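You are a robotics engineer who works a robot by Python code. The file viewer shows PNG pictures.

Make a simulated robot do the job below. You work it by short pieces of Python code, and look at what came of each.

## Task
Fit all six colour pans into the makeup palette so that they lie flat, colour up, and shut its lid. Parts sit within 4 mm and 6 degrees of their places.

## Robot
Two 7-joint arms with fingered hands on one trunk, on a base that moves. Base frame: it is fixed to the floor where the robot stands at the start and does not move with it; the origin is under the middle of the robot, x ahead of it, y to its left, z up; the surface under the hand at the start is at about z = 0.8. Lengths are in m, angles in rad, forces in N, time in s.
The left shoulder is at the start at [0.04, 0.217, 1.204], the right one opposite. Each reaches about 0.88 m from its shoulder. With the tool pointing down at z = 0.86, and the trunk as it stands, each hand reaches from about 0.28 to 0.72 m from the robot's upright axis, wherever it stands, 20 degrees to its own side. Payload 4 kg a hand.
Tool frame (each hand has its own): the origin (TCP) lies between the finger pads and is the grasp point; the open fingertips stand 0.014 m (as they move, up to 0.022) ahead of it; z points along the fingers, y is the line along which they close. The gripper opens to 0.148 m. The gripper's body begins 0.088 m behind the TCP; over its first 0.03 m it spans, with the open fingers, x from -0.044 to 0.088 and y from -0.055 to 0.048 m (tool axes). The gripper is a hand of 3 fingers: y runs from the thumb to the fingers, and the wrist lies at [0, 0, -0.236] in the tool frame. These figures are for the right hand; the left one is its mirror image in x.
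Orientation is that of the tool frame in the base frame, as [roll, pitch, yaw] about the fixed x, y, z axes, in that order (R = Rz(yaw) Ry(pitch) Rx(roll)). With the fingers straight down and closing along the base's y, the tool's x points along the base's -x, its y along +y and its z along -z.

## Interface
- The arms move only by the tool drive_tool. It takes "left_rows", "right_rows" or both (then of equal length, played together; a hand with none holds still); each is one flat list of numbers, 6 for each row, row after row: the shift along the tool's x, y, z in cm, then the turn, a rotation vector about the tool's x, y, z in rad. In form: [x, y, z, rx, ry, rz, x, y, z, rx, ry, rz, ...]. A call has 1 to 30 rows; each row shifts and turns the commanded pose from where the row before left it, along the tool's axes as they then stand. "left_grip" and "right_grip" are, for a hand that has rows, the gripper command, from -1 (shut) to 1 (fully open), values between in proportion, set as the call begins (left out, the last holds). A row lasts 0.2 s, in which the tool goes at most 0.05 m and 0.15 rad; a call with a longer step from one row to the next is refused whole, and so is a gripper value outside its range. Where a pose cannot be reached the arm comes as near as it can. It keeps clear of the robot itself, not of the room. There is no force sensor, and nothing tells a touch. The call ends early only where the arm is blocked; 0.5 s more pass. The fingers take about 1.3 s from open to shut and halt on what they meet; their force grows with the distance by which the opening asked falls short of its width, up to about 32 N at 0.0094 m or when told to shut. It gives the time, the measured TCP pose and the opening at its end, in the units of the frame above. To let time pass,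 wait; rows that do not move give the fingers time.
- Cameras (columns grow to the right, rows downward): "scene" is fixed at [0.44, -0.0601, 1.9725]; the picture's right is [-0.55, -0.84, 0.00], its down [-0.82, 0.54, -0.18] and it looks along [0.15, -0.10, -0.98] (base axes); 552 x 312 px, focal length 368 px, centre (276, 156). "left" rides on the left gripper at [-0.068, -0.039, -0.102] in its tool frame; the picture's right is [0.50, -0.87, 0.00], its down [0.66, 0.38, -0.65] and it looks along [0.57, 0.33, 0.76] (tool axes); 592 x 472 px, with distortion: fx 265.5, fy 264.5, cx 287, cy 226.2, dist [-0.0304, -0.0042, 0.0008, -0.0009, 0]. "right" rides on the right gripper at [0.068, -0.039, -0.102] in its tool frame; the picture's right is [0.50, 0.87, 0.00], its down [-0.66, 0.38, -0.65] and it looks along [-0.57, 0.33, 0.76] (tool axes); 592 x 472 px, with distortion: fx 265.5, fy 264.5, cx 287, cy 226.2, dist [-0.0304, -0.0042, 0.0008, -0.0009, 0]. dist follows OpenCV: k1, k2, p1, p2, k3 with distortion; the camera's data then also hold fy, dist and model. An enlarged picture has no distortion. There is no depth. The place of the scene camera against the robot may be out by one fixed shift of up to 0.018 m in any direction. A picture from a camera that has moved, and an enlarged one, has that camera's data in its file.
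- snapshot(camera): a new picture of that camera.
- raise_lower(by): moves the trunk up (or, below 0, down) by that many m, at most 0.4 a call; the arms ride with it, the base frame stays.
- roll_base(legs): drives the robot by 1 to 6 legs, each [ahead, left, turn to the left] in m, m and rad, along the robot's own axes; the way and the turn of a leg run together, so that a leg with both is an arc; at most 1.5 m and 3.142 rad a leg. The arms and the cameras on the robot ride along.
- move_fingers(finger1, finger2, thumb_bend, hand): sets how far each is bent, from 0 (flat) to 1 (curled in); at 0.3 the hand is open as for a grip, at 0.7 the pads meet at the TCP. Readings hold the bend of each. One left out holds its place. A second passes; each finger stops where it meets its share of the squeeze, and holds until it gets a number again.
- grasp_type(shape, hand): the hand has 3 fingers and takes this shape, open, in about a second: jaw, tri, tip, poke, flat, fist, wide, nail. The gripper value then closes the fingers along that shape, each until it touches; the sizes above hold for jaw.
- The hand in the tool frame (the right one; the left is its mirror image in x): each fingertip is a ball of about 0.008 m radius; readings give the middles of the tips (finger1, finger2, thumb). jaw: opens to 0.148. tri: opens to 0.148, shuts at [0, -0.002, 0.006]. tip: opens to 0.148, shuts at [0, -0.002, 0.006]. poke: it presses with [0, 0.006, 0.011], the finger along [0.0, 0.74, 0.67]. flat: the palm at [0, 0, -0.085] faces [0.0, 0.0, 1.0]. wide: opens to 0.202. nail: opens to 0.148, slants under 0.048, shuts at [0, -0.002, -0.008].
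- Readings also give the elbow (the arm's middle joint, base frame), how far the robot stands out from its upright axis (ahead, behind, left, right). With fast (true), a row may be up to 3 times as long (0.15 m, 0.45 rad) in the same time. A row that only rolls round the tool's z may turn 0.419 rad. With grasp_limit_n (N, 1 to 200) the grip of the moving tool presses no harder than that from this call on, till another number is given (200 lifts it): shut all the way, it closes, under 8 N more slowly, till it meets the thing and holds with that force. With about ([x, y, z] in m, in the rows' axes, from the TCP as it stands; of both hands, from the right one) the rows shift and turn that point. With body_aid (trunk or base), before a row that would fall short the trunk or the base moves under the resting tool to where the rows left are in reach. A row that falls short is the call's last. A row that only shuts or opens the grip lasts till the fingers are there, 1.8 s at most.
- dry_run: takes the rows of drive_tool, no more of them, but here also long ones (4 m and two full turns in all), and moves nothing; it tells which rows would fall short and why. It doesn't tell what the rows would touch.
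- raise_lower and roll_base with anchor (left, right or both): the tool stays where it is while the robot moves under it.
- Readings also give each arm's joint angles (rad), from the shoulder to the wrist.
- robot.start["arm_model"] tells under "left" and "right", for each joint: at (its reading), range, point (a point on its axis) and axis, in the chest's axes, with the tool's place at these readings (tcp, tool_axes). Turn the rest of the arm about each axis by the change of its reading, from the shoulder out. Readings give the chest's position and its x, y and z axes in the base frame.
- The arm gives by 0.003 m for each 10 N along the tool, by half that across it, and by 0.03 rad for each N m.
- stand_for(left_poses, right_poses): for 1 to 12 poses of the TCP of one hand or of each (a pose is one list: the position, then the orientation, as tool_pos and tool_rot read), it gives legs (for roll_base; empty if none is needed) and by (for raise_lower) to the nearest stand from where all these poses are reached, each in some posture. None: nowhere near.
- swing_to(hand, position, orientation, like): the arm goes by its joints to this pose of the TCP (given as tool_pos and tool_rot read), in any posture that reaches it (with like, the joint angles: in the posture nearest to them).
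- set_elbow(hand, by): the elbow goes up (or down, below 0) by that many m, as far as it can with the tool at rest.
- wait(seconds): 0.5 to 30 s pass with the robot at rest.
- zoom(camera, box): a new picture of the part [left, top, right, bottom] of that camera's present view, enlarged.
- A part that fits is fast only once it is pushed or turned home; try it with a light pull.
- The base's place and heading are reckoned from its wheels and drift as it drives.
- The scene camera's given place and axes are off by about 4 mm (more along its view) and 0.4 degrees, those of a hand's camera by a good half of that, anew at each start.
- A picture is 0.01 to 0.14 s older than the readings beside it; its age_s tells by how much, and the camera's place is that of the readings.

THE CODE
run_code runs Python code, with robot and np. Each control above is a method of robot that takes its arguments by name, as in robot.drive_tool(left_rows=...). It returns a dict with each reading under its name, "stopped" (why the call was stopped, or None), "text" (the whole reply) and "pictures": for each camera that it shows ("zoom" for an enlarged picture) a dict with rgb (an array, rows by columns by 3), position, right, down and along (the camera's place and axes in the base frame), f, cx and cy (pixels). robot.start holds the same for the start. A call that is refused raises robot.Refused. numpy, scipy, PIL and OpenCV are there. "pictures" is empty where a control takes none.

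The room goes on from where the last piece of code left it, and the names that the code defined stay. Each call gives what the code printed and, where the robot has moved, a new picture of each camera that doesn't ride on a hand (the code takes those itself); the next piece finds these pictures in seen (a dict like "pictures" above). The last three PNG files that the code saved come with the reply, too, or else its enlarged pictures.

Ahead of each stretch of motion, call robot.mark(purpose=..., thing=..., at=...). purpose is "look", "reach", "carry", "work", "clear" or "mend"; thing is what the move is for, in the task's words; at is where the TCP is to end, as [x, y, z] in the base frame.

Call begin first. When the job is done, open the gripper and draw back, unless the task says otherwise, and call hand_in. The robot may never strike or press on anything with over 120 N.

Request:
begin()

```text
The code runs in /workdir/runs/start0.
clock: 0.0
left_tool_pos: [0.4539, 0.0032, 1.0728]
left_tool_rot: [-3.141, -0.002, -3.141]
left_finger_gap: 0.1479
left_shape: jaw
left_bend: [0.3, 0.3, 0.3]
left_fingertips: [[-0.0705, 0.0406, 0.0057], [0.0716, 0.0412, 0.0058], [0.0003, -0.0821, 0.0059]]
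left_joint angles: [1.752, 0.243, -1.468, 1.709, -2.086, 2.084, -0.792]
left_elbow: [0.3944, 0.2771, 1.2737]
right_tool_pos: [0.3135, -0.3267, 1.1011]
right_tool_rot: [3.142, -0.001, 3.139]
right_finger_gap: 0.148
right_shape: jaw
right_bend: [0.3, 0.3, 0.3]
right_fingertips: [[0.0703, 0.0408, 0.0057], [-0.0722, 0.0412, 0.0061], [0.0, -0.0819, 0.0064]]
right_joint angles: [-0.199, 2.192, 0.354, 2.328, -1.466, 1.466, 1.991]
right_elbow: [0.1143, -0.5073, 1.4163]
trunk travel left (down, up): [-0.375, 0.131]
robot x, y, heading: [-0.0008, 0.0013, -0.002]
stands out: [0.547, 0.276, 0.331, 0.59]
chest position: [0.005, -0.0014, 1.204]
chest axes: [[1.0, 0.0, -0.0038], [0.0, 1.0, 0.0015], [0.0038, -0.0015, 1.0]]
at 0 s; pictures: scene
```

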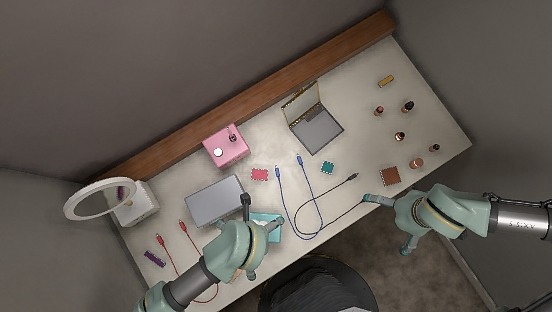

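```python
from PIL import Image
import cv2, json
print(robot.start.keys())
print(robot.start['arm_model'])
def save(p,name,scale=1):
    im=Image.fromarray(np.asarray(p['rgb']).astype('uint8'))
    if scale!=1: im=im.resize((im.width*scale,im.height*scale),Image.LANCZOS)
    im.save(name)
s=robot.snapshot(camera='scene')['pictures']['scene']
print({k:v for k,v in s.items() if k!='rgb'})
S0=s
z=robot.zoom(camera='scene',box=[230,60,450,220])['pictures']['zoom']
print(z['rgb'].shape,{k:v for k,v in z.items() if k!='rgb'})
save(z,'a.png')
l=robot.snapshot(camera='left')['pictures']['left'];save(l,'l.png',2)
r=robot.snapshot(camera='right')['pictures']['right'];save(r,'r.png',2)
print({k:v for k,v in l.items() if k!='rgb'})
```

```text
dict_keys(['stopped', 'text', 'clock', 'left_tool_pos', 'left_tool_rot', 'left_finger_gap', 'left_shape', 'left_bend', 'left_fingertips', 'left_joint angles', 'left_elbow', 'right_tool_pos', 'right_tool_rot', 'right_finger_gap', 'right_shape', 'right_bend', 'right_fingertips', 'right_joint angles', 'right_elbow', 'trunk travel left (down, up)', 'robot x, y, heading', 'stands out', 'chest position', 'chest axes', 'pictures', 'arm_model'])
{'left': {'at': [1.75214, 0.24312, -1.46835, 1.70815, -2.08532, 2.0834, -0.79238], 'range': [[-1.15192, 2.96706], [-0.40143, 2.56563], [-2.56563, 2.56563], [0.03491, 2.51327], [-2.86234, 2.86234], [-2.86234, 2.86234], [-3.00197, 3.00197]], 'point': [[0.0354, 0.1482, 0.0007], [0.0354, 0.2183, 0.0006], [0.14, 0.2447, 0.0202], [0.3904, 0.2773, 0.0702], [0.4271, 0.1926, 0.0868], [0.4429, 0.0057, 0.1095], [0.4433, 0.0056, 0.0545]], 'axis': [[0.0, -1.0, 0.0015], [-0.1841, 0.0014, 0.9829], [-0.954, -0.2409, -0.1784], [0.2073, -0.1007, -0.9731], [-0.0838, 0.9892, -0.1202], [0.6045, 0.6179, 0.5027], [-0.0064, 0.0021,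 1.0]], 'slides': [False, False, False, False, False, False, False], 'tcp': [0.4444, 0.0052, -0.1262], 'tool_axes': [[-1.0, -0.0005, -0.0064], [-0.0004, 1.0, -0.0021], [0.0064, -0.0021, -1.0]]}, 'right': {'at': [-0.19809, 2.19301, 0.35343, 2.32879, -1.46625, 1.46538, 1.9909], 'range': [[-1.15192, 2.96706], [-0.40143, 2.56563], [-2.56563, 2.56563], [0.03491, 2.51327], [-2.86234, 2.86234], [-2.86234, 2.86234], [-3.00197, 3.00197]], 'point': [[0.0354, -0.1447, 0.0012], [0.0354, -0.2148, 0.0013], [0.0478, -0.3038, 0.0641], [0.1058, -0.5052, 0.2134], [0.1845, -0.4561, 0.1989], [0.3036, -0.323, 0.1375], [0.304, -0.3231, 0.0825]], 'axis': [[0.0, -1.0, 0.0015], [-0.9812, 0.0003, 0.1931], [0.1125, -0.8118, 0.573], [-0.1924, 0.5479, 0.8141], [0.6306, 0.7047, -0.3252], [-0.3495, 0.7902, -0.5035], [0.0071, -0.001, -1.0]], 'slides': [False, False, False, False, False, False, False], 'tcp': [0.3053, -0.3233, -0.0982], 'tool_axes': [[-1.0, 0.0002, -0.0071], [0.0002, 1.0, -0.001], [0.0071, -0.001, -1.0]]}}
{'position': array([ 0.44  , -0.0601,  1.9725]), 'right': array([-0.5464, -0.8375,  0.    ]), 'down': array([-0.8235,  0.5373, -0.1822]), 'along': array([ 0.1526, -0.0996, -0.9833]), 'f': 368.0, 'cx': 276.0, 'cy': 156.0, 'age_s': 0.071}
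(312, 552, 3) {'position': array([ 0.44  , -0.0601,  1.9725]), 'right': array([-0.5464, -0.8375,  0.    ]), 'down': array([-0.8235,  0.5373, -0.1822]), 'along': array([ 0.1526, -0.0996, -0.9833]), 'f': 717.6, 'cx': 151.2, 'cy': 187.2, 'age_s': 0.071}
{'position': array([ 0.5214, -0.0362,  1.1737]), 'right': array([-0.5007, -0.8655, -0.0011]), 'down': array([-0.6554,  0.3783,  0.6538]), 'along': array([-0.5655,  0.3282, -0.7567]), 'f': 265.5, 'cx': 287.0, 'cy': 226.2, 'fy': 264.5, 'dist': array([-0.0304, -0.0042,  0.0008, -0.0009,  0.    ]), 'model': 'radial', 'age_s': 0.045}
at 0 s; pictures: a.png, l.png, r.png
```

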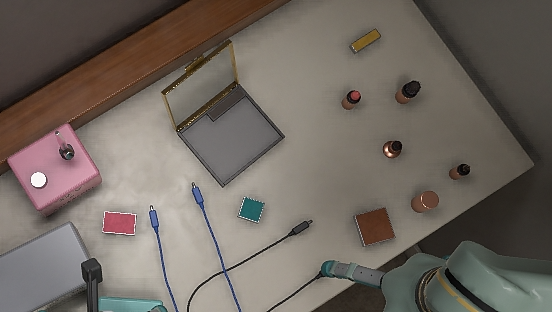

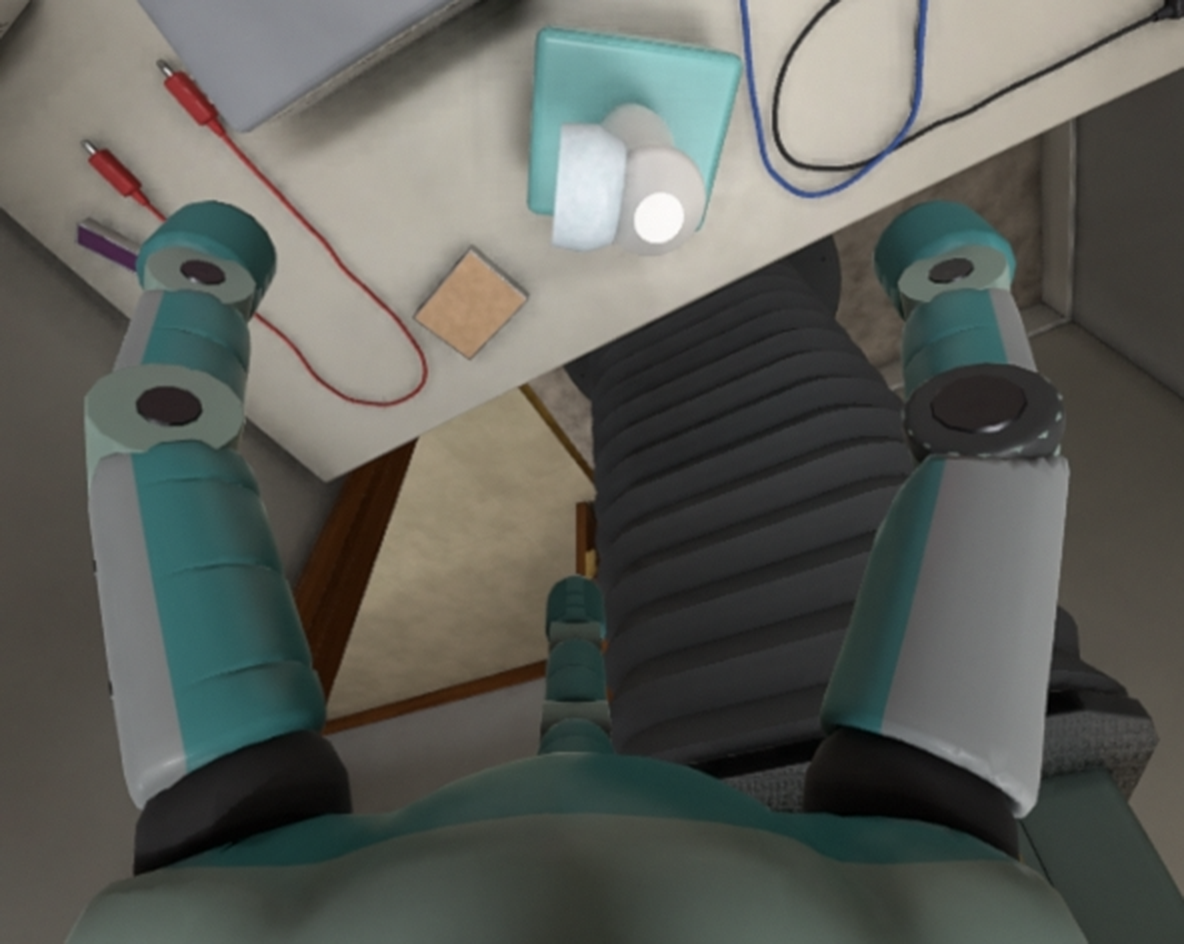

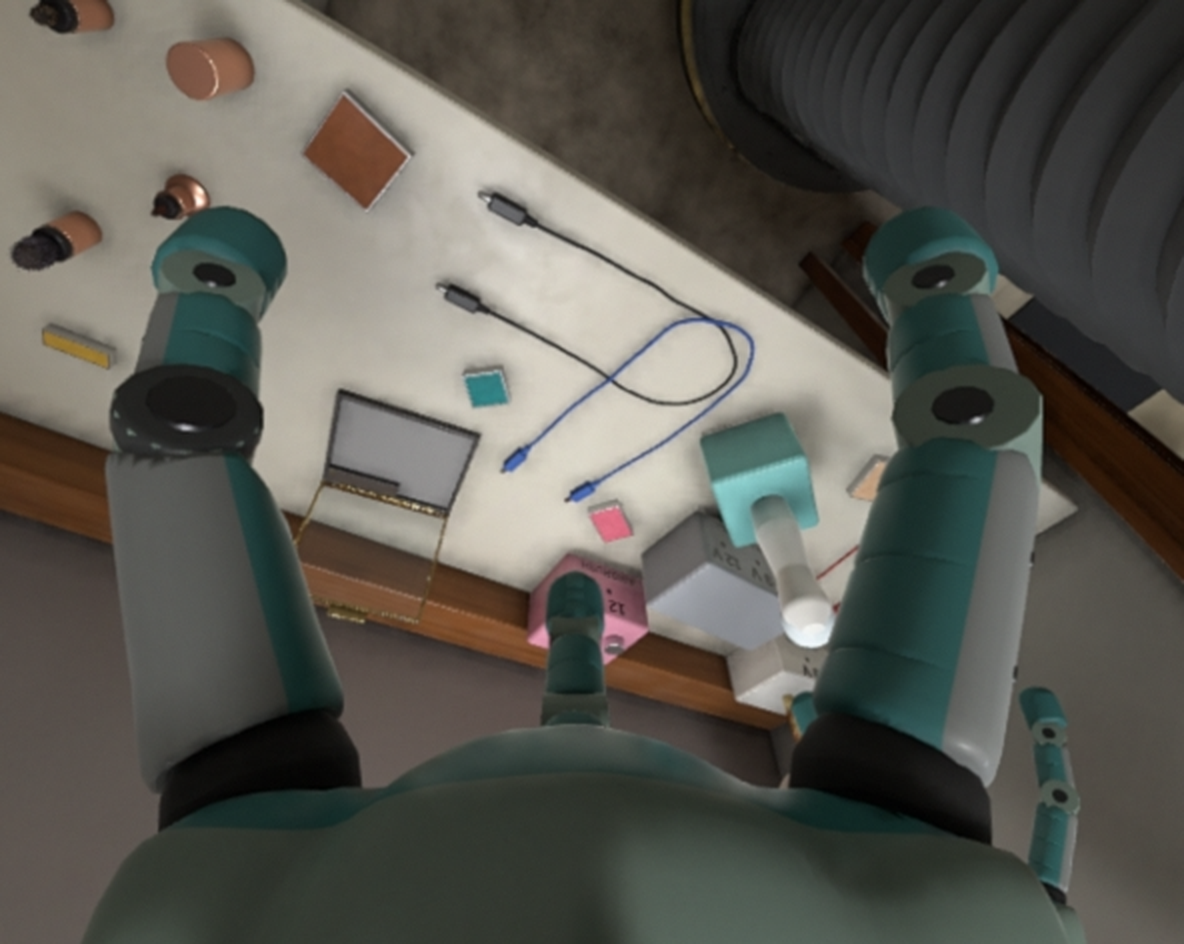

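```python
def zoom(cam,box,name=None,scale=1):
    z=robot.zoom(camera=cam,box=box)['pictures']['zoom']
    if name: save(z,name,scale)
    return z
Zp=zoom('scene',[270,80,362,160],'a.png',2)
print(Zp['rgb'].shape,Zp['f'])
Zr=zoom('right',[135,175,265,320],'b.png',2)
print(Zr['rgb'].shape,Zr['f'])
Zs=zoom('scene',[40,100,340,312],'c.png',2)
```

```text
(312, 552, 3) 1435.3
(476, 592, 3) 857.8
at 0 s; pictures: a.png, b.png, c.png
```

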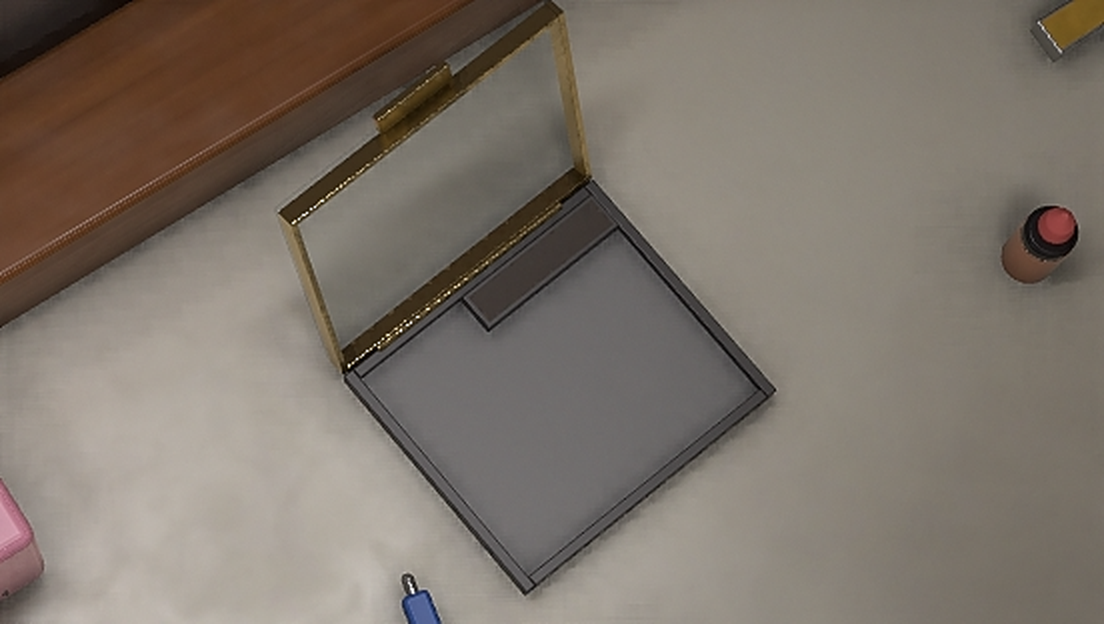

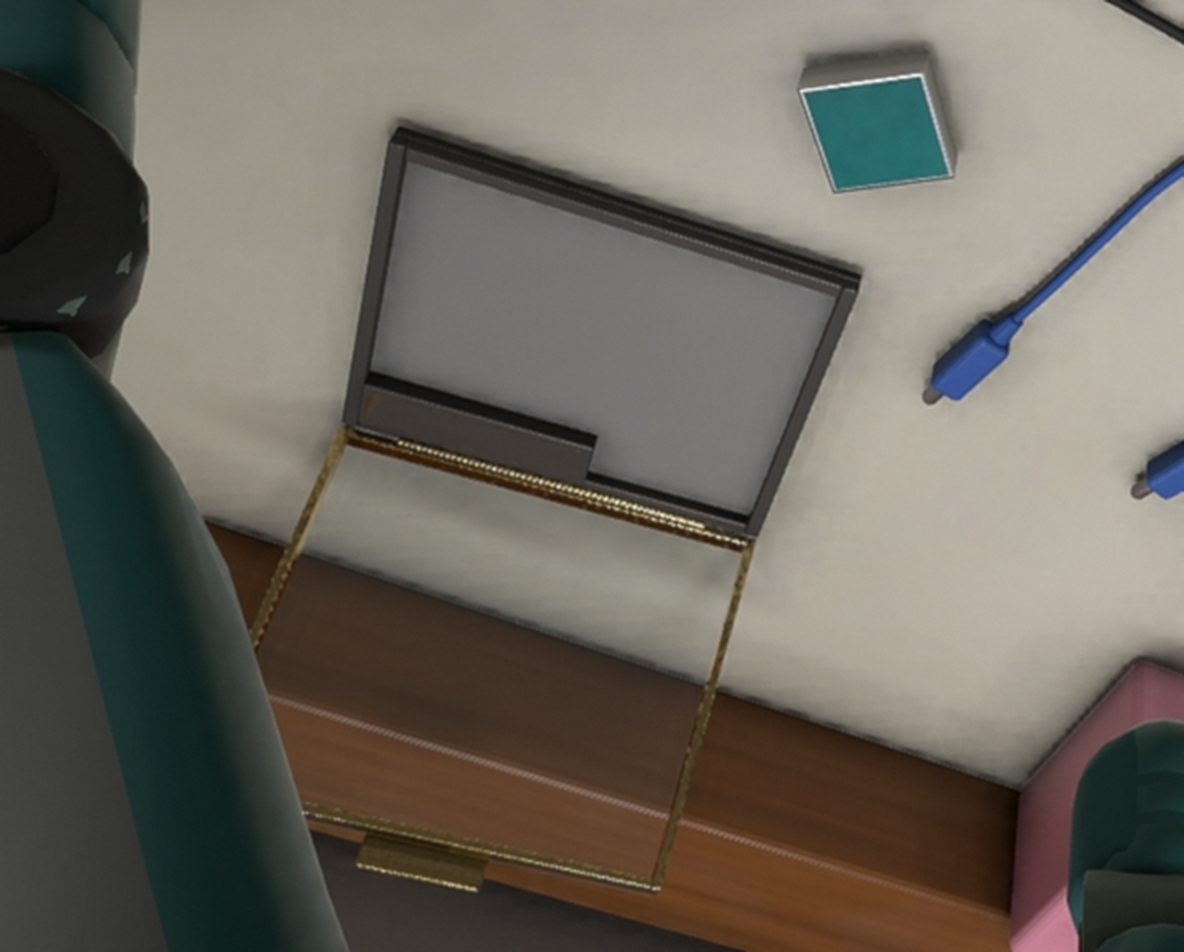

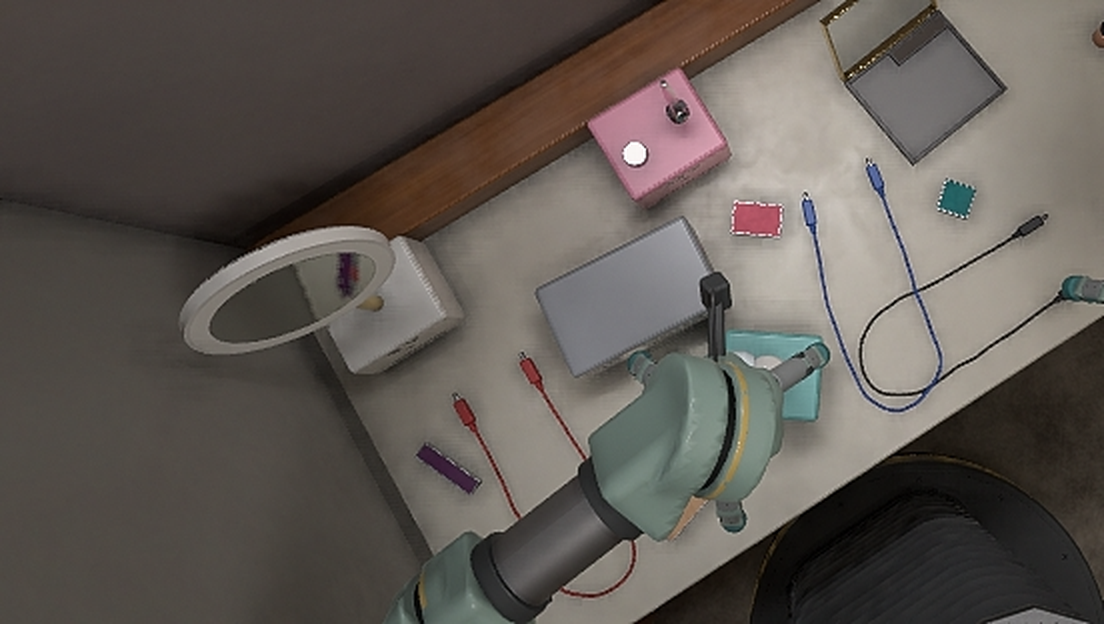

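```python
def ray(p,u,v):
    if 'dist' in p and p.get('dist') is not None and np.any(np.asarray(p['dist'])!=0):
        K=np.array([[p['f'],0,p['cx']],[0,p.get('fy',p['f']),p['cy']],[0,0,1]])
        x,y=cv2.undistortPoints(np.array([[[u,v]]],float),K,np.asarray(p['dist'],float))[0,0]
    else:
        x=(u-p['cx'])/p['f']; y=(v-p['cy'])/p.get('fy',p['f'])
    d=np.asarray(p['along'])+x*np.asarray(p['right'])+y*np.asarray(p['down'])
    return np.asarray(p['position'],float),d/np.linalg.norm(d)
def onz(p,u,v,z):
    o,d=ray(p,u,v); return o+d*(z-o[2])/d[2]
def proj(p,X):
    X=np.atleast_2d(X)-np.asarray(p['position'])
    R=np.array([p['right'],p['down'],p['along']])
    c=X@R.T
    x=c[:,0]/c[:,2];y=c[:,1]/c[:,2]
    if 'dist' in p and p.get('dist') is not None:
        k1,k2,p1,p2,k3=p['dist']; r2=x*x+y*y; k=1+k1*r2+k2*r2*r2
        x,y=x*k+2*p1*x*y+p2*(r2+2*x*x), y*k+p1*(r2+2*y*y)+2*p2*x*y
    return np.c_[p['f']*x+p['cx'],p.get('fy',p['f'])*y+p['cy']]
def tri(obs):
    A=np.zeros((3,3));b=np.zeros(3)
    rs=[ray(*o) for o in obs]
    for o,d in rs:
        M=np.eye(3)-np.outer(d,d);A+=M;b+=M@o
    X=np.linalg.solve(A,b)
    return X,[float(np.linalg.norm(np.cross(X-o,d))) for o,d in rs]
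def czoom(cam,u,v,w):
    ar=312/552 if cam=='scene' else 472/592
    return zoom(cam,[u-w/2,v-w*ar/2,u+w/2,v+w*ar/2])
def sheet(ps,name,cols=2,scale=1):
    ims=[Image.fromarray(np.asarray(p['rgb']).astype('uint8')) for p in ps]
    w=max(i.width for i in ims)*scale;h=max(i.height for i in ims)*scale
    rows=(len(ims)+cols-1)//cols
    S=Image.new('RGB',(w*cols,h*rows))
    for k,i in enumerate(ims): S.paste(i.resize((i.width*scale,i.height*scale),Image.LANCZOS),((k%cols)*w,(k//cols)*h))
    S.save(name)
SZ={}
for n,(u,v) in dict(brown=(390,175),teal=(327,168),pink=(260,174),gold=(386,81),purple=(155,259),pal=(315,128)).items():
    SZ[n]=czoom('scene',u,v,92)
    print(n,SZ[n]['f'],SZ[n]['rgb'].shape)
sheet(list(SZ.values()),'a.png')
RZ={}
for n,(u,v) in dict(brown=(178,76),teal=(243,193),pink=(305,260),gold=(50,173)).items():
    RZ[n]=czoom('right',u,v,98)
    print(n,RZ[n]['f'],RZ[n]['rgb'].shape)
sheet(list(RZ.values()),'b.png')
LZ={}
for n,(u,v) in dict(peach=(236,151),purple=(56,123)).items():
    LZ[n]=czoom('left',u,v,98)
sheet(list(LZ.values()),'c.png')
```

```text
brown 2208.1 (312, 552, 3)
teal 2208.1 (312, 552, 3)
pink 2208.1 (312, 552, 3)
gold 2208.1 (312, 552, 3)
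purple 2208.1 (312, 552, 3)
pal 2208.1 (312, 552, 3)
brown 1504.5 (476, 592, 3)
teal 1595.2 (476, 592, 3)
pink 1598.2 (476, 592, 3)
gold 1431.7 (476, 592, 3)
at 0 s; pictures: a.png, b.png, c.png
```

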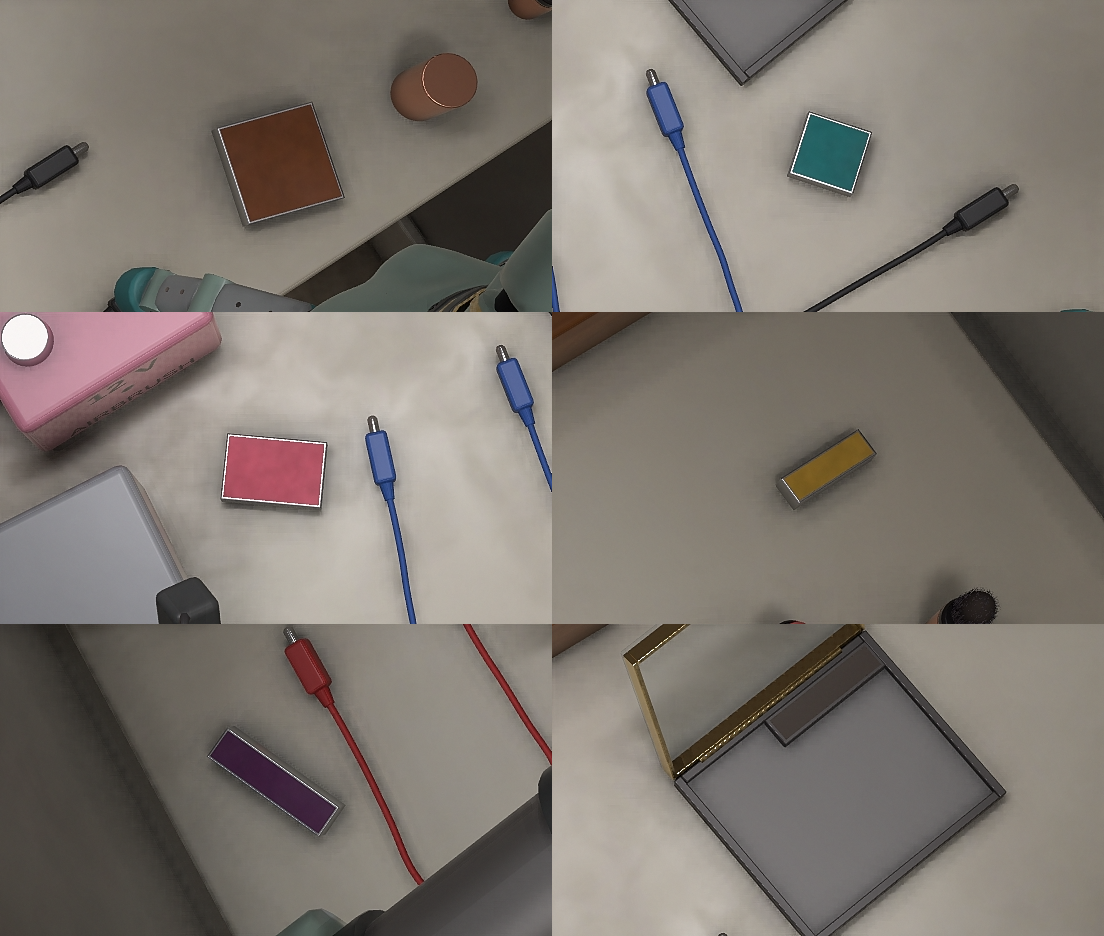

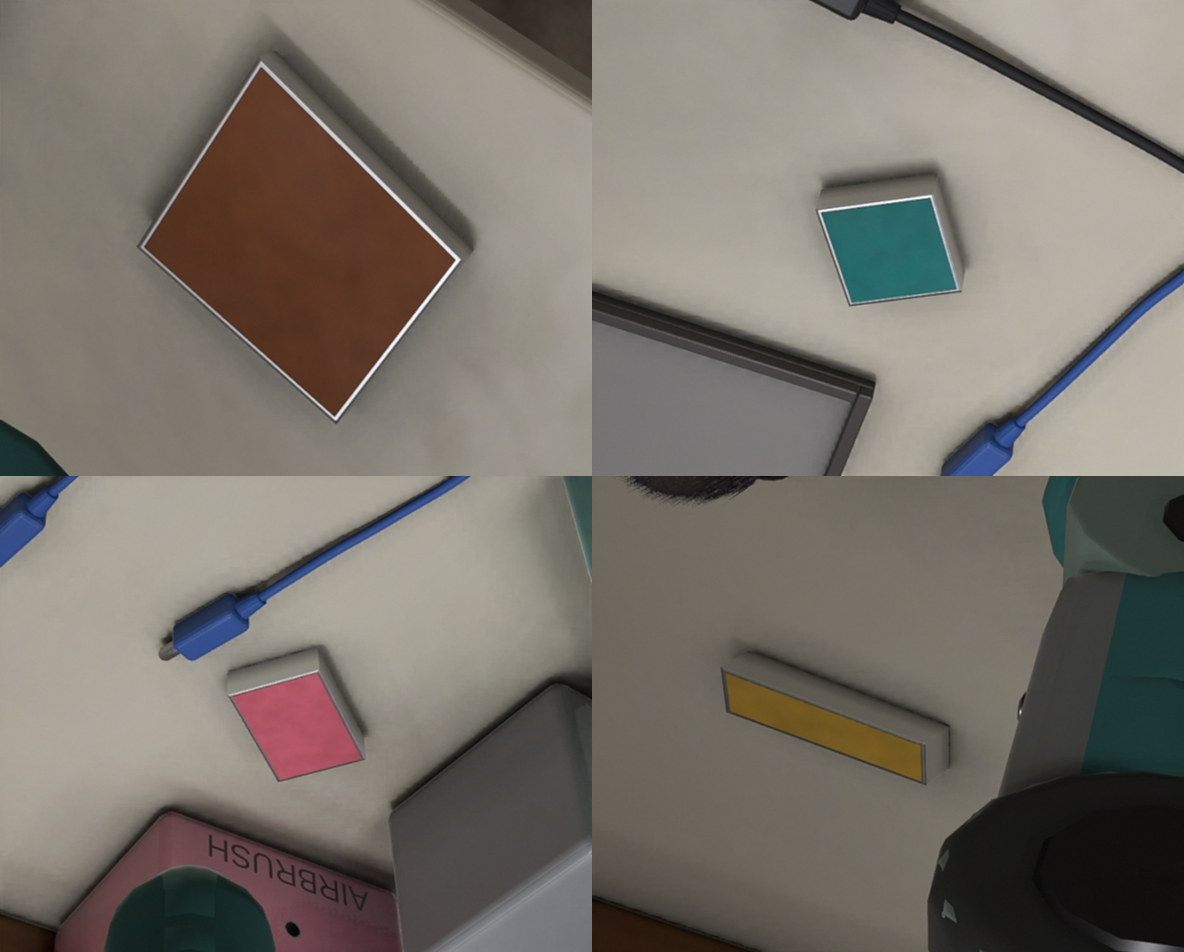

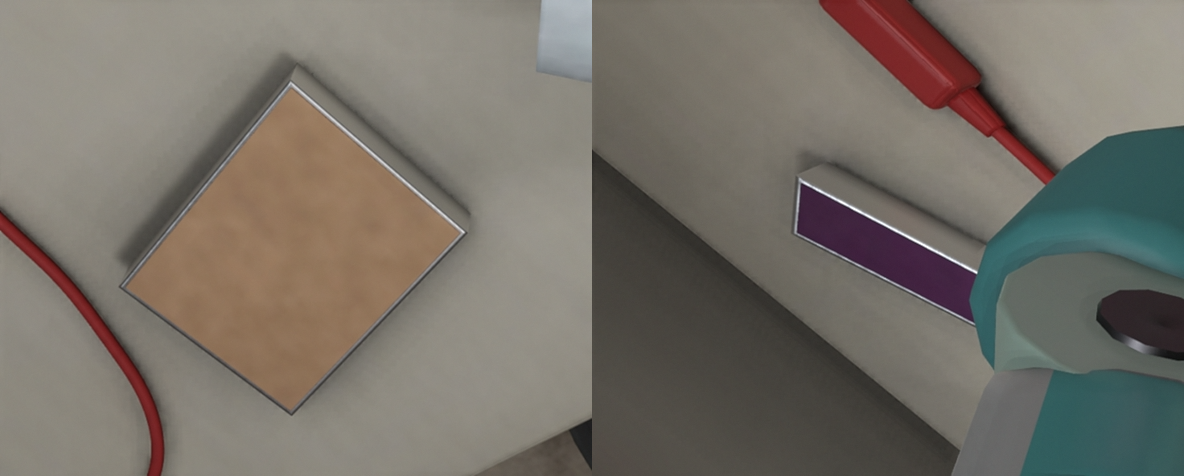

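```python
np.set_printoptions(precision=4,suppress=True,linewidth=150)
sc=dict(brown=[(217,128),(312,103),(343,197),(250,223)],
teal=[(810-552,112),(872-552,132),(853-552,193),(791-552,172)],
pink=[(228,434-312),(327,442-312),(321,507-312),(222,498-312)],
gold=[(782-552,478-312),(860-552,431-312),(876-552,454-312),(799-552,503-312)],
purple=[(229,729-624),(340,807-624),(320,835-624),(208,756-624)])
rc=dict(brown=[(261,61),(462,260),(336,422),(138,247)],
teal=[(817-592,209),(933-592,195),(961-592,292),(850-592,306)],
pink=[(229,696-476),(320,671-476),(364,759-476),(278,781-476)],
gold=[(722-592,668-476),(926-592,743-476),(926-592,784-476),(726-592,712-476)])
lc=dict(peach=[(291,81),(467,232),(292,415),(119,286)])
def rect(P):
    P=np.array(P); e=np.roll(P,-1,0)-P
    L=np.linalg.norm(e,axis=1)
    ang=np.arctan2(e[:,1],e[:,0])
    return P.mean(0),L*1000,np.degrees(ang)
for z in (0.81,):
  for n in sc:
    print('S',n,*rect([onz(SZ[n],u,v,z) for u,v in sc[n]]))
  for n in rc:
    print('R',n,*rect([onz(RZ[n],u,v,z) for u,v in rc[n]]))
  for n in lc:
    print('L',n,*rect([onz(LZ[n],u,v,z) for u,v in lc[n]]))
for n in rc:
    print(n,tri([(SZ[n],*np.mean(sc[n],0)),(RZ[n],*np.mean(rc[n],0))]))
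```

```text
S brown [ 0.3666 -0.448   0.81  ] [53.0312 52.0264 51.7651 52.7106] [-108.4323  161.7999   72.3025  -16.8221]
S teal [ 0.4995 -0.2957  0.81  ] [34.5431 34.589  34.5277 34.1333] [-141.3782  128.2862   37.8657  -51.6873]
S pink [ 0.5989 -0.102   0.81  ] [52.8686 34.8581 52.6359 34.3508] [-127.7862  141.8666   51.6622  -37.7464]
S gold [ 0.6334 -0.6257  0.81  ] [52.7991 15.8374 52.8992 17.0284] [-91.469  177.7961  89.8198  -2.4444]
S purple [0.5542 0.3077 0.81  ] [70.2877 16.6007 70.8569 16.6098] [-156.2979  112.4394   23.6913  -69.525 ]
R brown [ 0.3841 -0.4536  0.81  ] [51.9811 52.2364 52.2965 52.2802] [  72.9591  -17.2613 -106.9952  162.3933]
R teal [ 0.5146 -0.3009  0.81  ] [34.3337 34.644  34.5193 35.0887] [ 127.7627   38.8087  -51.4943 -141.5029]
R pink [ 0.6123 -0.1073  0.81  ] [34.8219 51.9304 34.408  51.7913] [ 141.9694   51.6671  -38.2613 -127.8755]
R gold [ 0.6498 -0.6265  0.81  ] [52.5049 17.1438 52.6312 17.1259] [ 90.8092  -0.5448 -89.214  179.0313]
L peach [0.4094 0.1176 0.81  ] [52.5168 70.6657 53.0271 70.4938] [-163.7225  106.0902   16.088   -74.3248]
brown (array([ 0.3697, -0.4422,  0.8426]), [0.005007339540906128, 0.005007339540906143])
teal (array([ 0.5018, -0.2984,  0.8226]), [0.006002200196803262, 0.00600220019680315])
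pink (array([ 0.6025, -0.1067,  0.8147]), [0.006375765702778434, 0.006375765702778599])
gold (array([ 0.6303, -0.6154,  0.8291]), [0.0008809468621525613, 0.0008809468621523634])
at 0 s; pictures: none, as the robot has not moved
```

```python
A=czoom('right',180,212,98);B=czoom('right',222,240,98);C=czoom('right',180,250,98);D=czoom('right',190,295,98)
sheet([A,B,C,D],'a.png')
PZ=[A,B,C,D]
E=czoom('scene',305,108,92)
save(E,'b.png',2)
save(S0,'c.png',3)
for p in PZ+[E]: print({k:v for k,v in p.items() if k!='rgb'})
```

```text
{'position': array([ 0.2446, -0.3678,  1.2029]), 'right': array([-0.4989,  0.8667,  0.0027]), 'down': array([0.6552, 0.3752, 0.6557]), 'along': array([ 0.5673,  0.3289, -0.755 ]), 'f': 1576.8, 'cx': 936.9, 'cy': 324.1, 'age_s': 0.041}
{'position': array([ 0.2446, -0.3678,  1.2029]), 'right': array([-0.4989,  0.8667,  0.0027]), 'down': array([0.6552, 0.3752, 0.6557]), 'along': array([ 0.5673,  0.3289, -0.755 ]), 'f': 1593.6, 'cx': 688.1, 'cy': 154.7, 'age_s': 0.041}
{'position': array([ 0.2446, -0.3678,  1.2029]), 'right': array([-0.4989,  0.8667,  0.0027]), 'down': array([0.6552, 0.3752, 0.6557]), 'along': array([ 0.5673,  0.3289, -0.755 ]), 'f': 1576.8, 'cx': 936.9, 'cy': 94.7, 'age_s': 0.041}
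{'position': array([ 0.2446, -0.3678,  1.2029]), 'right': array([-0.4989,  0.8667,  0.0027]), 'down': array([0.6552, 0.3752, 0.6557]), 'along': array([ 0.5673,  0.3289, -0.755 ]), 'f': 1572.3, 'cx': 876.1, 'cy': -175.2, 'age_s': 0.041}
{'position': array([ 0.44  , -0.0601,  1.9725]), 'right': array([-0.5464, -0.8375,  0.    ]), 'down': array([-0.8235,  0.5373, -0.1822]), 'along': array([ 0.1526, -0.0996, -0.9833]), 'f': 2208.1, 'cx': 102.0, 'cy': 444.0, 'age_s': 0.071}
at 0 s; pictures: a.png, b.png, c.png
```

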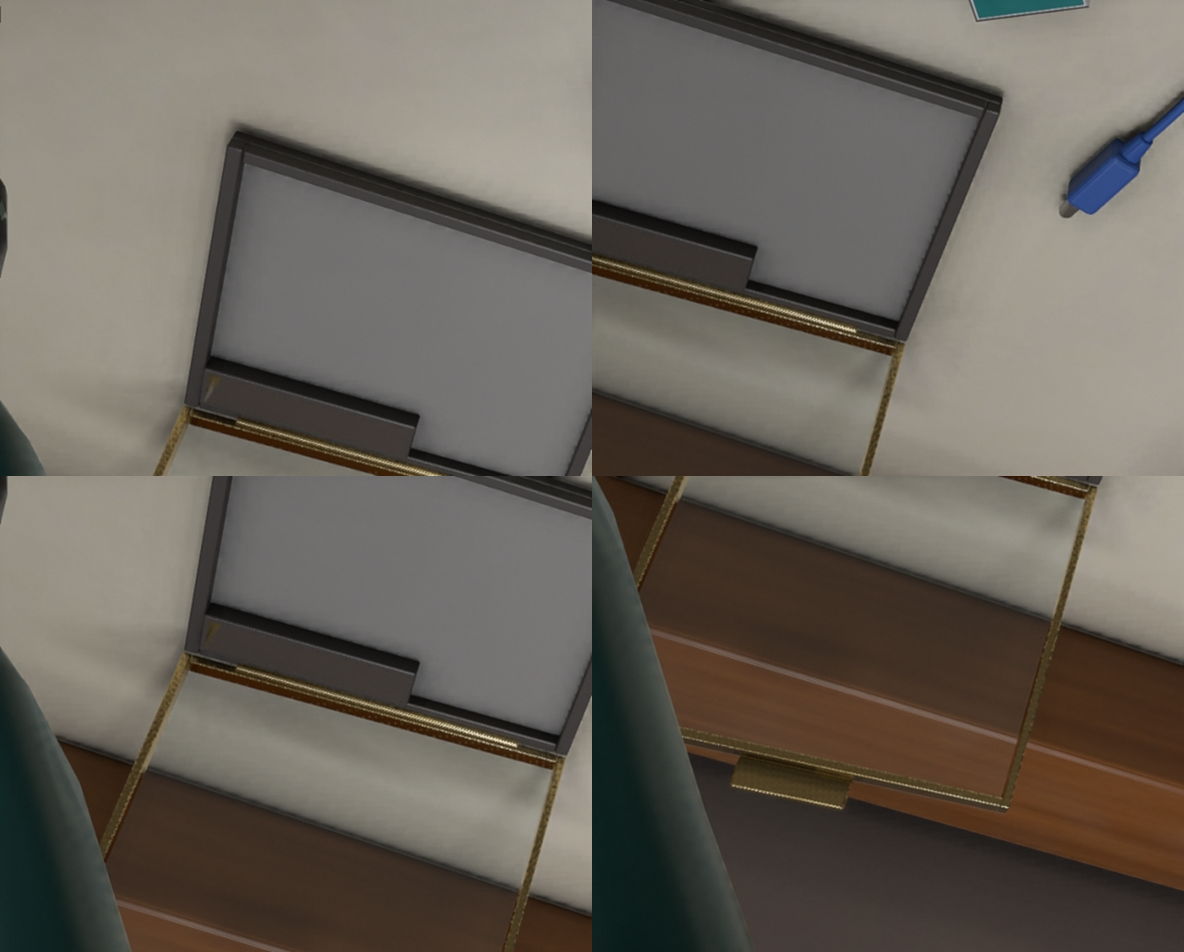

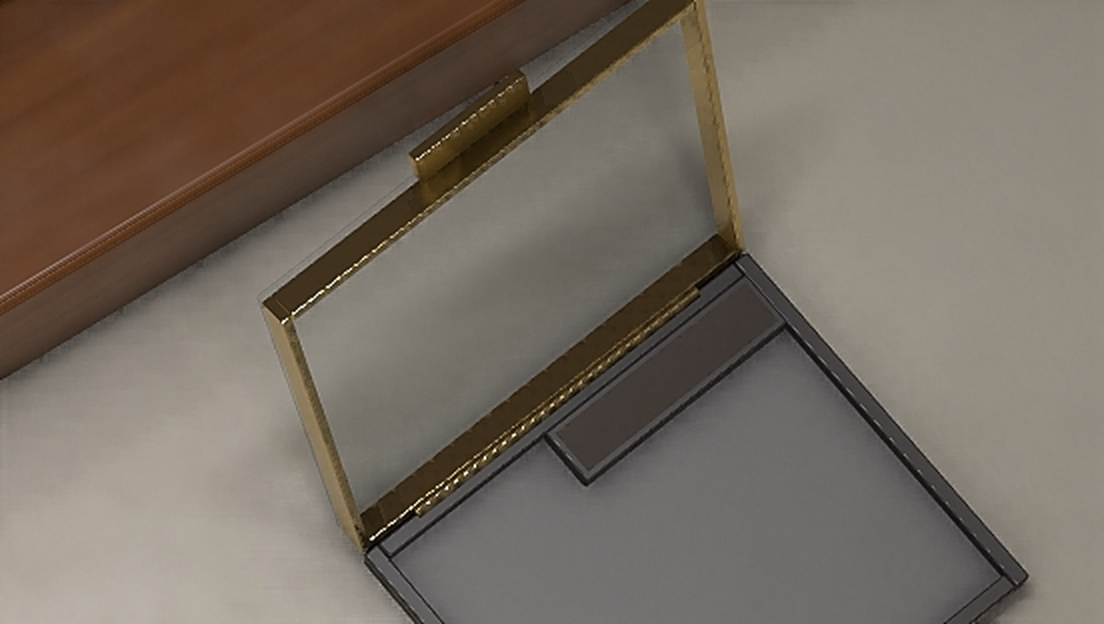

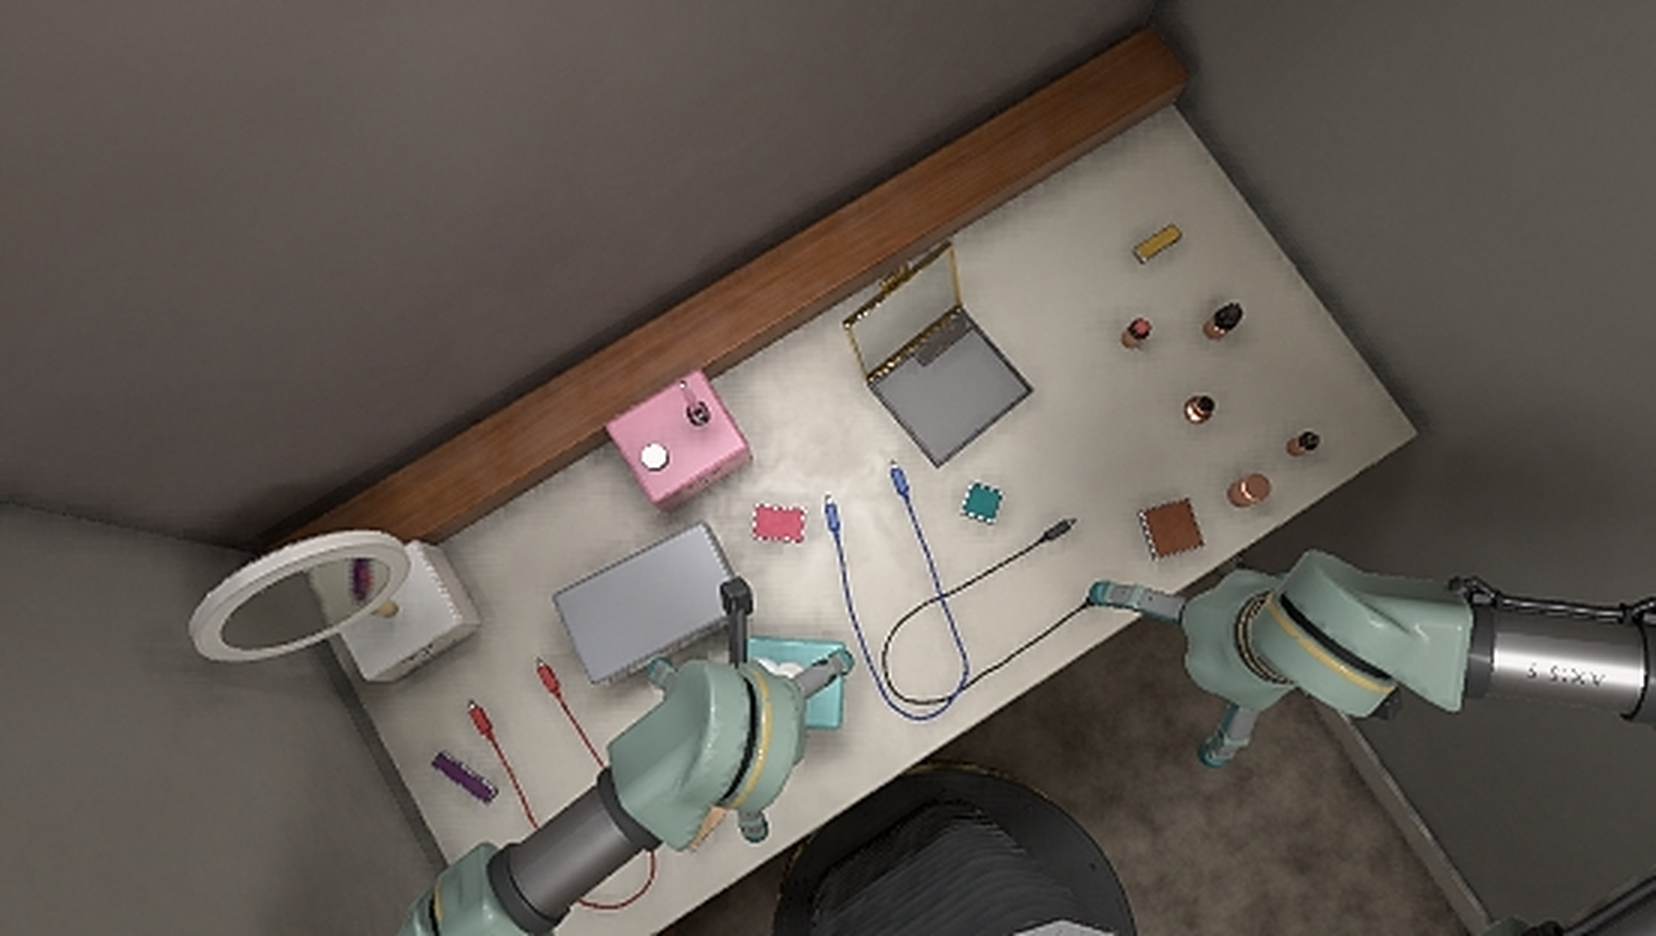

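```python
def S3(u,v,z): return onz(S0,(u+.5)/3-.5,(v+.5)/3-.5,z)
for n,a in dict(tFR=(1417,434,.8),tBR=(1172,105,.8),tFL=(655,935,.8),tL1=(365,705,.8),tL2=(445,865,.8),wallR1=(1320,710,0),wallR2=(1480,930,0),wallRb=(1250,560,0),base1=(920,765,0.2),base2=(775,925,.2),base3=(1135,925,.2),
  lip=(1130,338,.8),brush=(1215,330,.8),np_=(1195,412,.8),np2=(1295,448,.8),cyl=(1242,495,.8),rail=(960,230,.8)).items(): print(n,S3(*a))
# palette corners (outer top) in the right camera
for z in (0.806,0.81):
  P=[onz(A,229,146,z),onz(B,999-592,110,z),onz(B,906-592,341,z),onz(A,184,404,z)]
  print('outer',np.array(P),rect(P))
  P=[onz(A,243,150,z),onz(B,985-592,107,z),onz(B,895-592,330,z),onz(A,203,404,z)]
  print('inner',np.array(P),rect(P))
  print('block',onz(A,207,369,z),onz(A,417,426,z),onz(A,411,454,z))
Zq=Zp
P=[onz(Zp,u/2,v/2,0.807) for u,v in [(776,390),(528,591),(345,376),(592,180)]]
print(np.array(P),rect(P))
off=np.array([0.015,-0.005,0])
def shifted(p,off):
    q=dict(p);q['position']=np.asarray(p['position'])+off;return q
Es=shifted(E,off)
print('lid TL',tri([(Es,290/2,322/2),(D,1004-592,799-476)]))
print('hinge L',tri([(Es,368/2,550/2),(B,903-592,343)]))
print('tab L',tri([(Es,415/2,162/2),(D,843-592,808-476)]),'tab R',tri([(Es,522/2,73/2),(D,732-592,786-476)]))
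```

```text
tFR [ 0.3053 -0.735   0.8   ]
tBR [ 0.763 -0.742  0.8  ]
tFL [0.3196 0.2265 0.8   ]
tL1 [0.6765 0.3611 0.8   ]
tL2 [0.4928 0.3697 0.8   ]
wallR1 [-0.0809 -0.7441  0.    ]
wallR2 [-0.516  -0.7473  0.    ]
wallRb [ 0.1957 -0.8004  0.    ]
base1 [ 0.2455 -0.1023  0.2   ]
base2 [0.1707 0.2133 0.2   ]
base3 [-0.1276 -0.244   0.2   ]
lip [ 0.5636 -0.5377  0.8   ]
brush [ 0.5197 -0.6218  0.8   ]
np_ [ 0.4568 -0.5477  0.8   ]
np2 [ 0.3654 -0.6145  0.8   ]
cyl [ 0.3555 -0.5353  0.8   ]
rail [ 0.7705 -0.4518  0.8   ]
outer [[ 0.5875 -0.4168  0.806 ]
 [ 0.5713 -0.2829  0.806 ]
 [ 0.6895 -0.2688  0.806 ]
 [ 0.705  -0.404   0.806 ]] (array([ 0.6383, -0.3431,  0.806 ]), array([134.8952, 119.0259, 136.0437, 118.2027]), array([  96.9052,    6.7975,  -83.4447, -173.7587]))
inner [[ 0.5869 -0.4128  0.806 ]
 [ 0.5723 -0.2873  0.806 ]
 [ 0.6859 -0.2745  0.806 ]
 [ 0.7017 -0.3983  0.806 ]] (array([ 0.6367, -0.3432,  0.806 ]), array([126.3124, 114.2475, 124.7962, 115.7668]), array([  96.5956,    6.4582,  -82.7098, -172.785 ]))
block [ 0.6842 -0.401   0.806 ] [ 0.6752 -0.3303  0.806 ] [ 0.69   -0.3278  0.806 ]
outer [[ 0.584  -0.4163  0.81  ]
 [ 0.568  -0.2838  0.81  ]
 [ 0.685  -0.2698  0.81  ]
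 [ 0.7003 -0.4036  0.81  ]] (array([ 0.6343, -0.3434,  0.81  ]), array([133.5357, 117.8264, 134.6727, 117.0114]), array([  96.9052,    6.7975,  -83.4447, -173.7587]))
inner [[ 0.5834 -0.4123  0.81  ]
 [ 0.569  -0.2881  0.81  ]
 [ 0.6814 -0.2754  0.81  ]
 [ 0.6971 -0.3979  0.81  ]] (array([ 0.6327, -0.3435,  0.81  ]), array([125.0394, 113.0962, 123.5385, 114.6001]), array([  96.5956,    6.4582,  -82.7098, -172.785 ]))
block [ 0.6798 -0.4006  0.81  ] [ 0.6709 -0.3307  0.81  ] [ 0.6855 -0.3282  0.81  ]
[[ 0.5706 -0.4131  0.807 ]
 [ 0.5565 -0.2782  0.807 ]
 [ 0.6742 -0.2654  0.807 ]
 [ 0.6884 -0.4005  0.807 ]] (array([ 0.6224, -0.3393,  0.807 ]), array([135.6835, 118.3446, 135.8473, 118.4999]), array([  95.9607,    6.1781,  -83.9736, -173.9013]))
lid TL (array([ 0.7271, -0.2679,  0.9164]), [0.0005237952922808523, 0.0005237952922809556])
hinge L (array([ 0.6892, -0.2707,  0.8081]), [0.000897970637482832, 0.0008979706374828338])
tab L (array([ 0.7423, -0.3147,  0.9258]), [0.0006410325096401235, 0.0006410325096402793]) tab R (array([ 0.7469, -0.3494,  0.926 ]), [0.0011659665481164809, 0.0011659665481165372])
at 0 s; pictures: none, as the robot has not moved
```

```python
pans=dict(B=(3,3),P=(3,4),K=(2,3),T=(2,2),G=(1,3),U=(1,4))
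sols=[]
def solve(g,left,pl):
    if not left: sols.append((g.copy(),dict(pl)));return
    r,c=np.argwhere(g=='.')[0]
    for n in left:
        for h,w in {pans[n],pans[n][::-1]}:
            if r+h<=6 and c+w<=7 and (g[r:r+h,c:c+w]=='.').all():
                g[r:r+h,c:c+w]=n;pl[n]=(int(r),int(c),h,w)
                solve(g,[m for m in left if m!=n],pl)
                g[r:r+h,c:c+w]='.';del pl[n]
g=np.full((6,7),'.');g[5,3:]='#'
solve(g,list(pans),{})
print(len(sols))
for k in range(0,len(sols),8):
    print('   '.join(f'{j:<7d}' for j in range(k,min(k+8,len(sols)))))
    for r in range(5,-1,-1): print('   '.join(''.join(s[0][r]) for s in sols[k:k+8]))
    print()
def hgt(p,top,bot,zt=0.81):
    T=onz(p,*top,zt);o,d=ray(p,*bot)
    t=np.dot(T[:2]-o[:2],d[:2])/np.dot(d[:2],d[:2]);return (zt-(o+t*d)[2])*1000
print('teal',hgt(RZ['teal'],(933-592,195),(936-592,174)),'pink',hgt(RZ['pink'],(320,671-476),(318,648-476)),'gold',hgt(RZ['gold'],(926-592,743-476),(949-592,727-476)))
print('pal outer',hgt(B,(999-592,110),(1001-592,96),.807),'block',hgt(A,(417,426),(419,415),.807))
```

```text
1
0      
BBB####
BBBKKKU
BBBKKKU
PPPPTTU
PPPPTTU
PPPPGGG

teal 11.29399730397651 pink 11.384664193833771 gold 10.332668356823449
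pal outer 7.0675094183917375 block 5.279735879422098
at 0 s; pictures: none, as the robot has not moved
```

```python
from scipy.spatial.transform import Rotation as Ro
from scipy.optimize import least_squares
AM=robot.start['arm_model']
def fk(side,q):
    m=AM[side];R=np.eye(3);t=np.zeros(3);pts=[]
    for i in range(7):
        a=np.array(m['axis'][i]);a=a/np.linalg.norm(a);p=np.array(m['point'][i])
        pts.append(R@p+t)
        Ri=Ro.from_rotvec(a*(q[i]-m['at'][i])).as_matrix()
        t=R@(p-Ri@p)+t;R=R@Ri
    return R@np.array(m['tcp'])+t,R@np.array(m['tool_axes']).T,np.array(pts)
def Rdown(yaw):  # yaw=0: tool x=-X,y=+Y
    return Ro.from_euler('z',yaw).as_matrix()@np.diag([-1.,1,-1])
def ik(side,stand,pos,R,q0=None,zc=1.204,w=0.01):
    Rb=Ro.from_euler('z',stand[2]).as_matrix();c=np.array([stand[0],stand[1],zc])+Rb@[0.005,-0.002,0]
    pl=Rb.T@(np.array(pos)-c);Rl=Rb.T@R
    lo,hi=np.array(AM[side]['range']).T
    q0=np.array(AM[side]['at']) if q0 is None else np.clip(q0,lo+.06,hi-.06)
    def f(q):
        p,Rr,_=fk(side,q);return np.r_[(p-pl)*10,Ro.from_matrix(Rr@Rl.T).as_rotvec(),w*(q-q0)]
    s=least_squares(f,q0,bounds=(lo+.05,hi-.05))
    p,Rr,pts=fk(side,s.x)
    return s.x,np.linalg.norm(p-pl),np.linalg.norm(Ro.from_matrix(Rr@Rl.T).as_rotvec()),pts@Rb.T+c
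R0,L0=r,l
r=robot.snapshot(camera='right')['pictures']['right'];R0=r
Ss=shifted(S0,off)
def s3(u,v): return (Ss,(u+.5)/3-.5,(v+.5)/3-.5)
print('lamp top',tri([(L0,659/2,217/2),(R0,806/2,612/2)]))
print('lamp base corner',tri([(L0,741/2,60/2),(R0,735/2,546/2)]),tri([(L0,741/2,60/2),s3(843,643)]))
print('greybox',tri([(L0,243/2,130/2),s3(594,684)]))
print('brush',tri([(R0,32/2,250/2),s3(1229,317)]))
print('np',tri([(R0,163/2,205/2),s3(1206,403)]),'cyl',tri([(R0,192/2,70/2),s3(1255,486)]))
print('pinkbox knob',tri([(R0,614/2,646/2),s3(654,457)]))
print('bellows',S3(880,815,.25),S3(960,803,.25),S3(1020,930,1.25))
print('corner line',[S3(250,555,z) for z in (.8,.85,.9)],[S3(0,500,z) for z in (1.1,1.2,1.3)])
print('corner line R',[S3(1150,20,z) for z in (.8,.85,.9)])
print('mirror',[ (S3(195,640,z),S3(410,550,z)) for z in (1.0,1.1,1.2)], S3(385,608,.88),S3(370,680,.87),S3(475,622,.8))
for side in ('left','right'):
    q=AM[side]['at'];print(fk(side,q)[2])
```

```text
lamp top (array([ 0.4603, -0.0353,  0.9823]), [0.0038349319026697837, 0.0038349319026697247])
lamp base corner (array([ 0.4757, -0.0827,  0.9266]), [0.0009536196915235559, 0.0009536196915234611]) (array([ 0.471 , -0.0912,  0.8915]), [0.0015310240012743797, 0.001531024001274282])
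greybox (array([0.5692, 0.1345, 0.8647]), [0.0038254778207088046, 0.0038254778207086454])
brush (array([ 0.5345, -0.6256,  0.849 ]), [0.0010804974470195801, 0.0010804974470195355])
np (array([ 0.473 , -0.5584,  0.8249]), [0.0002902593215312963, 0.00029025932153128224]) cyl (array([ 0.3736, -0.541 ,  0.8417]), [0.0005505154425032257, 0.0005505154425030931])
pinkbox knob (array([ 0.7305, -0.0336,  0.8794]), [0.001399200091406805, 0.0013992000914067695])
bellows [ 0.2236 -0.0103  0.25  ] [ 0.1723 -0.1205  0.25  ] [ 0.2451 -0.0738  1.25  ]
corner line [array([0.8808, 0.3883, 0.8   ]), array([0.862 , 0.3692, 0.85  ]), array([0.8432, 0.3501, 0.9   ])] [array([0.9165, 0.4204, 1.1   ]), array([0.8619, 0.3654, 1.2   ]), array([0.8073, 0.3103, 1.3   ])]
corner line R [array([ 0.8638, -0.7844,  0.8   ]), array([ 0.8458, -0.7535,  0.85  ]), array([ 0.8277, -0.7226,  0.9   ])]
mirror [(array([0.7658, 0.3866, 1.    ]), array([0.7323, 0.1913, 1.    ])), (array([0.7323, 0.3406, 1.1   ]), array([0.7022, 0.1655, 1.1   ])), (array([0.6988, 0.2947, 1.2   ]), array([0.6722, 0.1396, 1.2   ]))] [0.7317 0.2709 0.88  ] [0.6808 0.3203 0.87  ] [0.6884 0.2229 0.8   ]
[[0.0354 0.1482 0.0007]
 [0.0354 0.2183 0.0006]
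 [0.14   0.2447 0.0202]
 [0.3904 0.2773 0.0702]
 [0.4271 0.1926 0.0868]
 [0.4429 0.0057 0.1095]
 [0.4433 0.0056 0.0545]]
[[ 0.0354 -0.1447  0.0012]
 [ 0.0354 -0.2148  0.0013]
 [ 0.0478 -0.3038  0.0641]
 [ 0.1058 -0.5052  0.2134]
 [ 0.1845 -0.4561  0.1989]
 [ 0.3036 -0.323   0.1375]
 [ 0.304  -0.3231  0.0825]]
at 0 s; pictures: none, as the robot has not moved
```

```python
M1=zoom('scene',[30,160,200,290],'a.png',2)
M2=zoom('right',[320,100,592,420],'b.png',2)
M3=zoom('left',[0,0,300,400],'c.png',2)
```

```text
at 0 s; pictures: a.png, b.png, c.png
```

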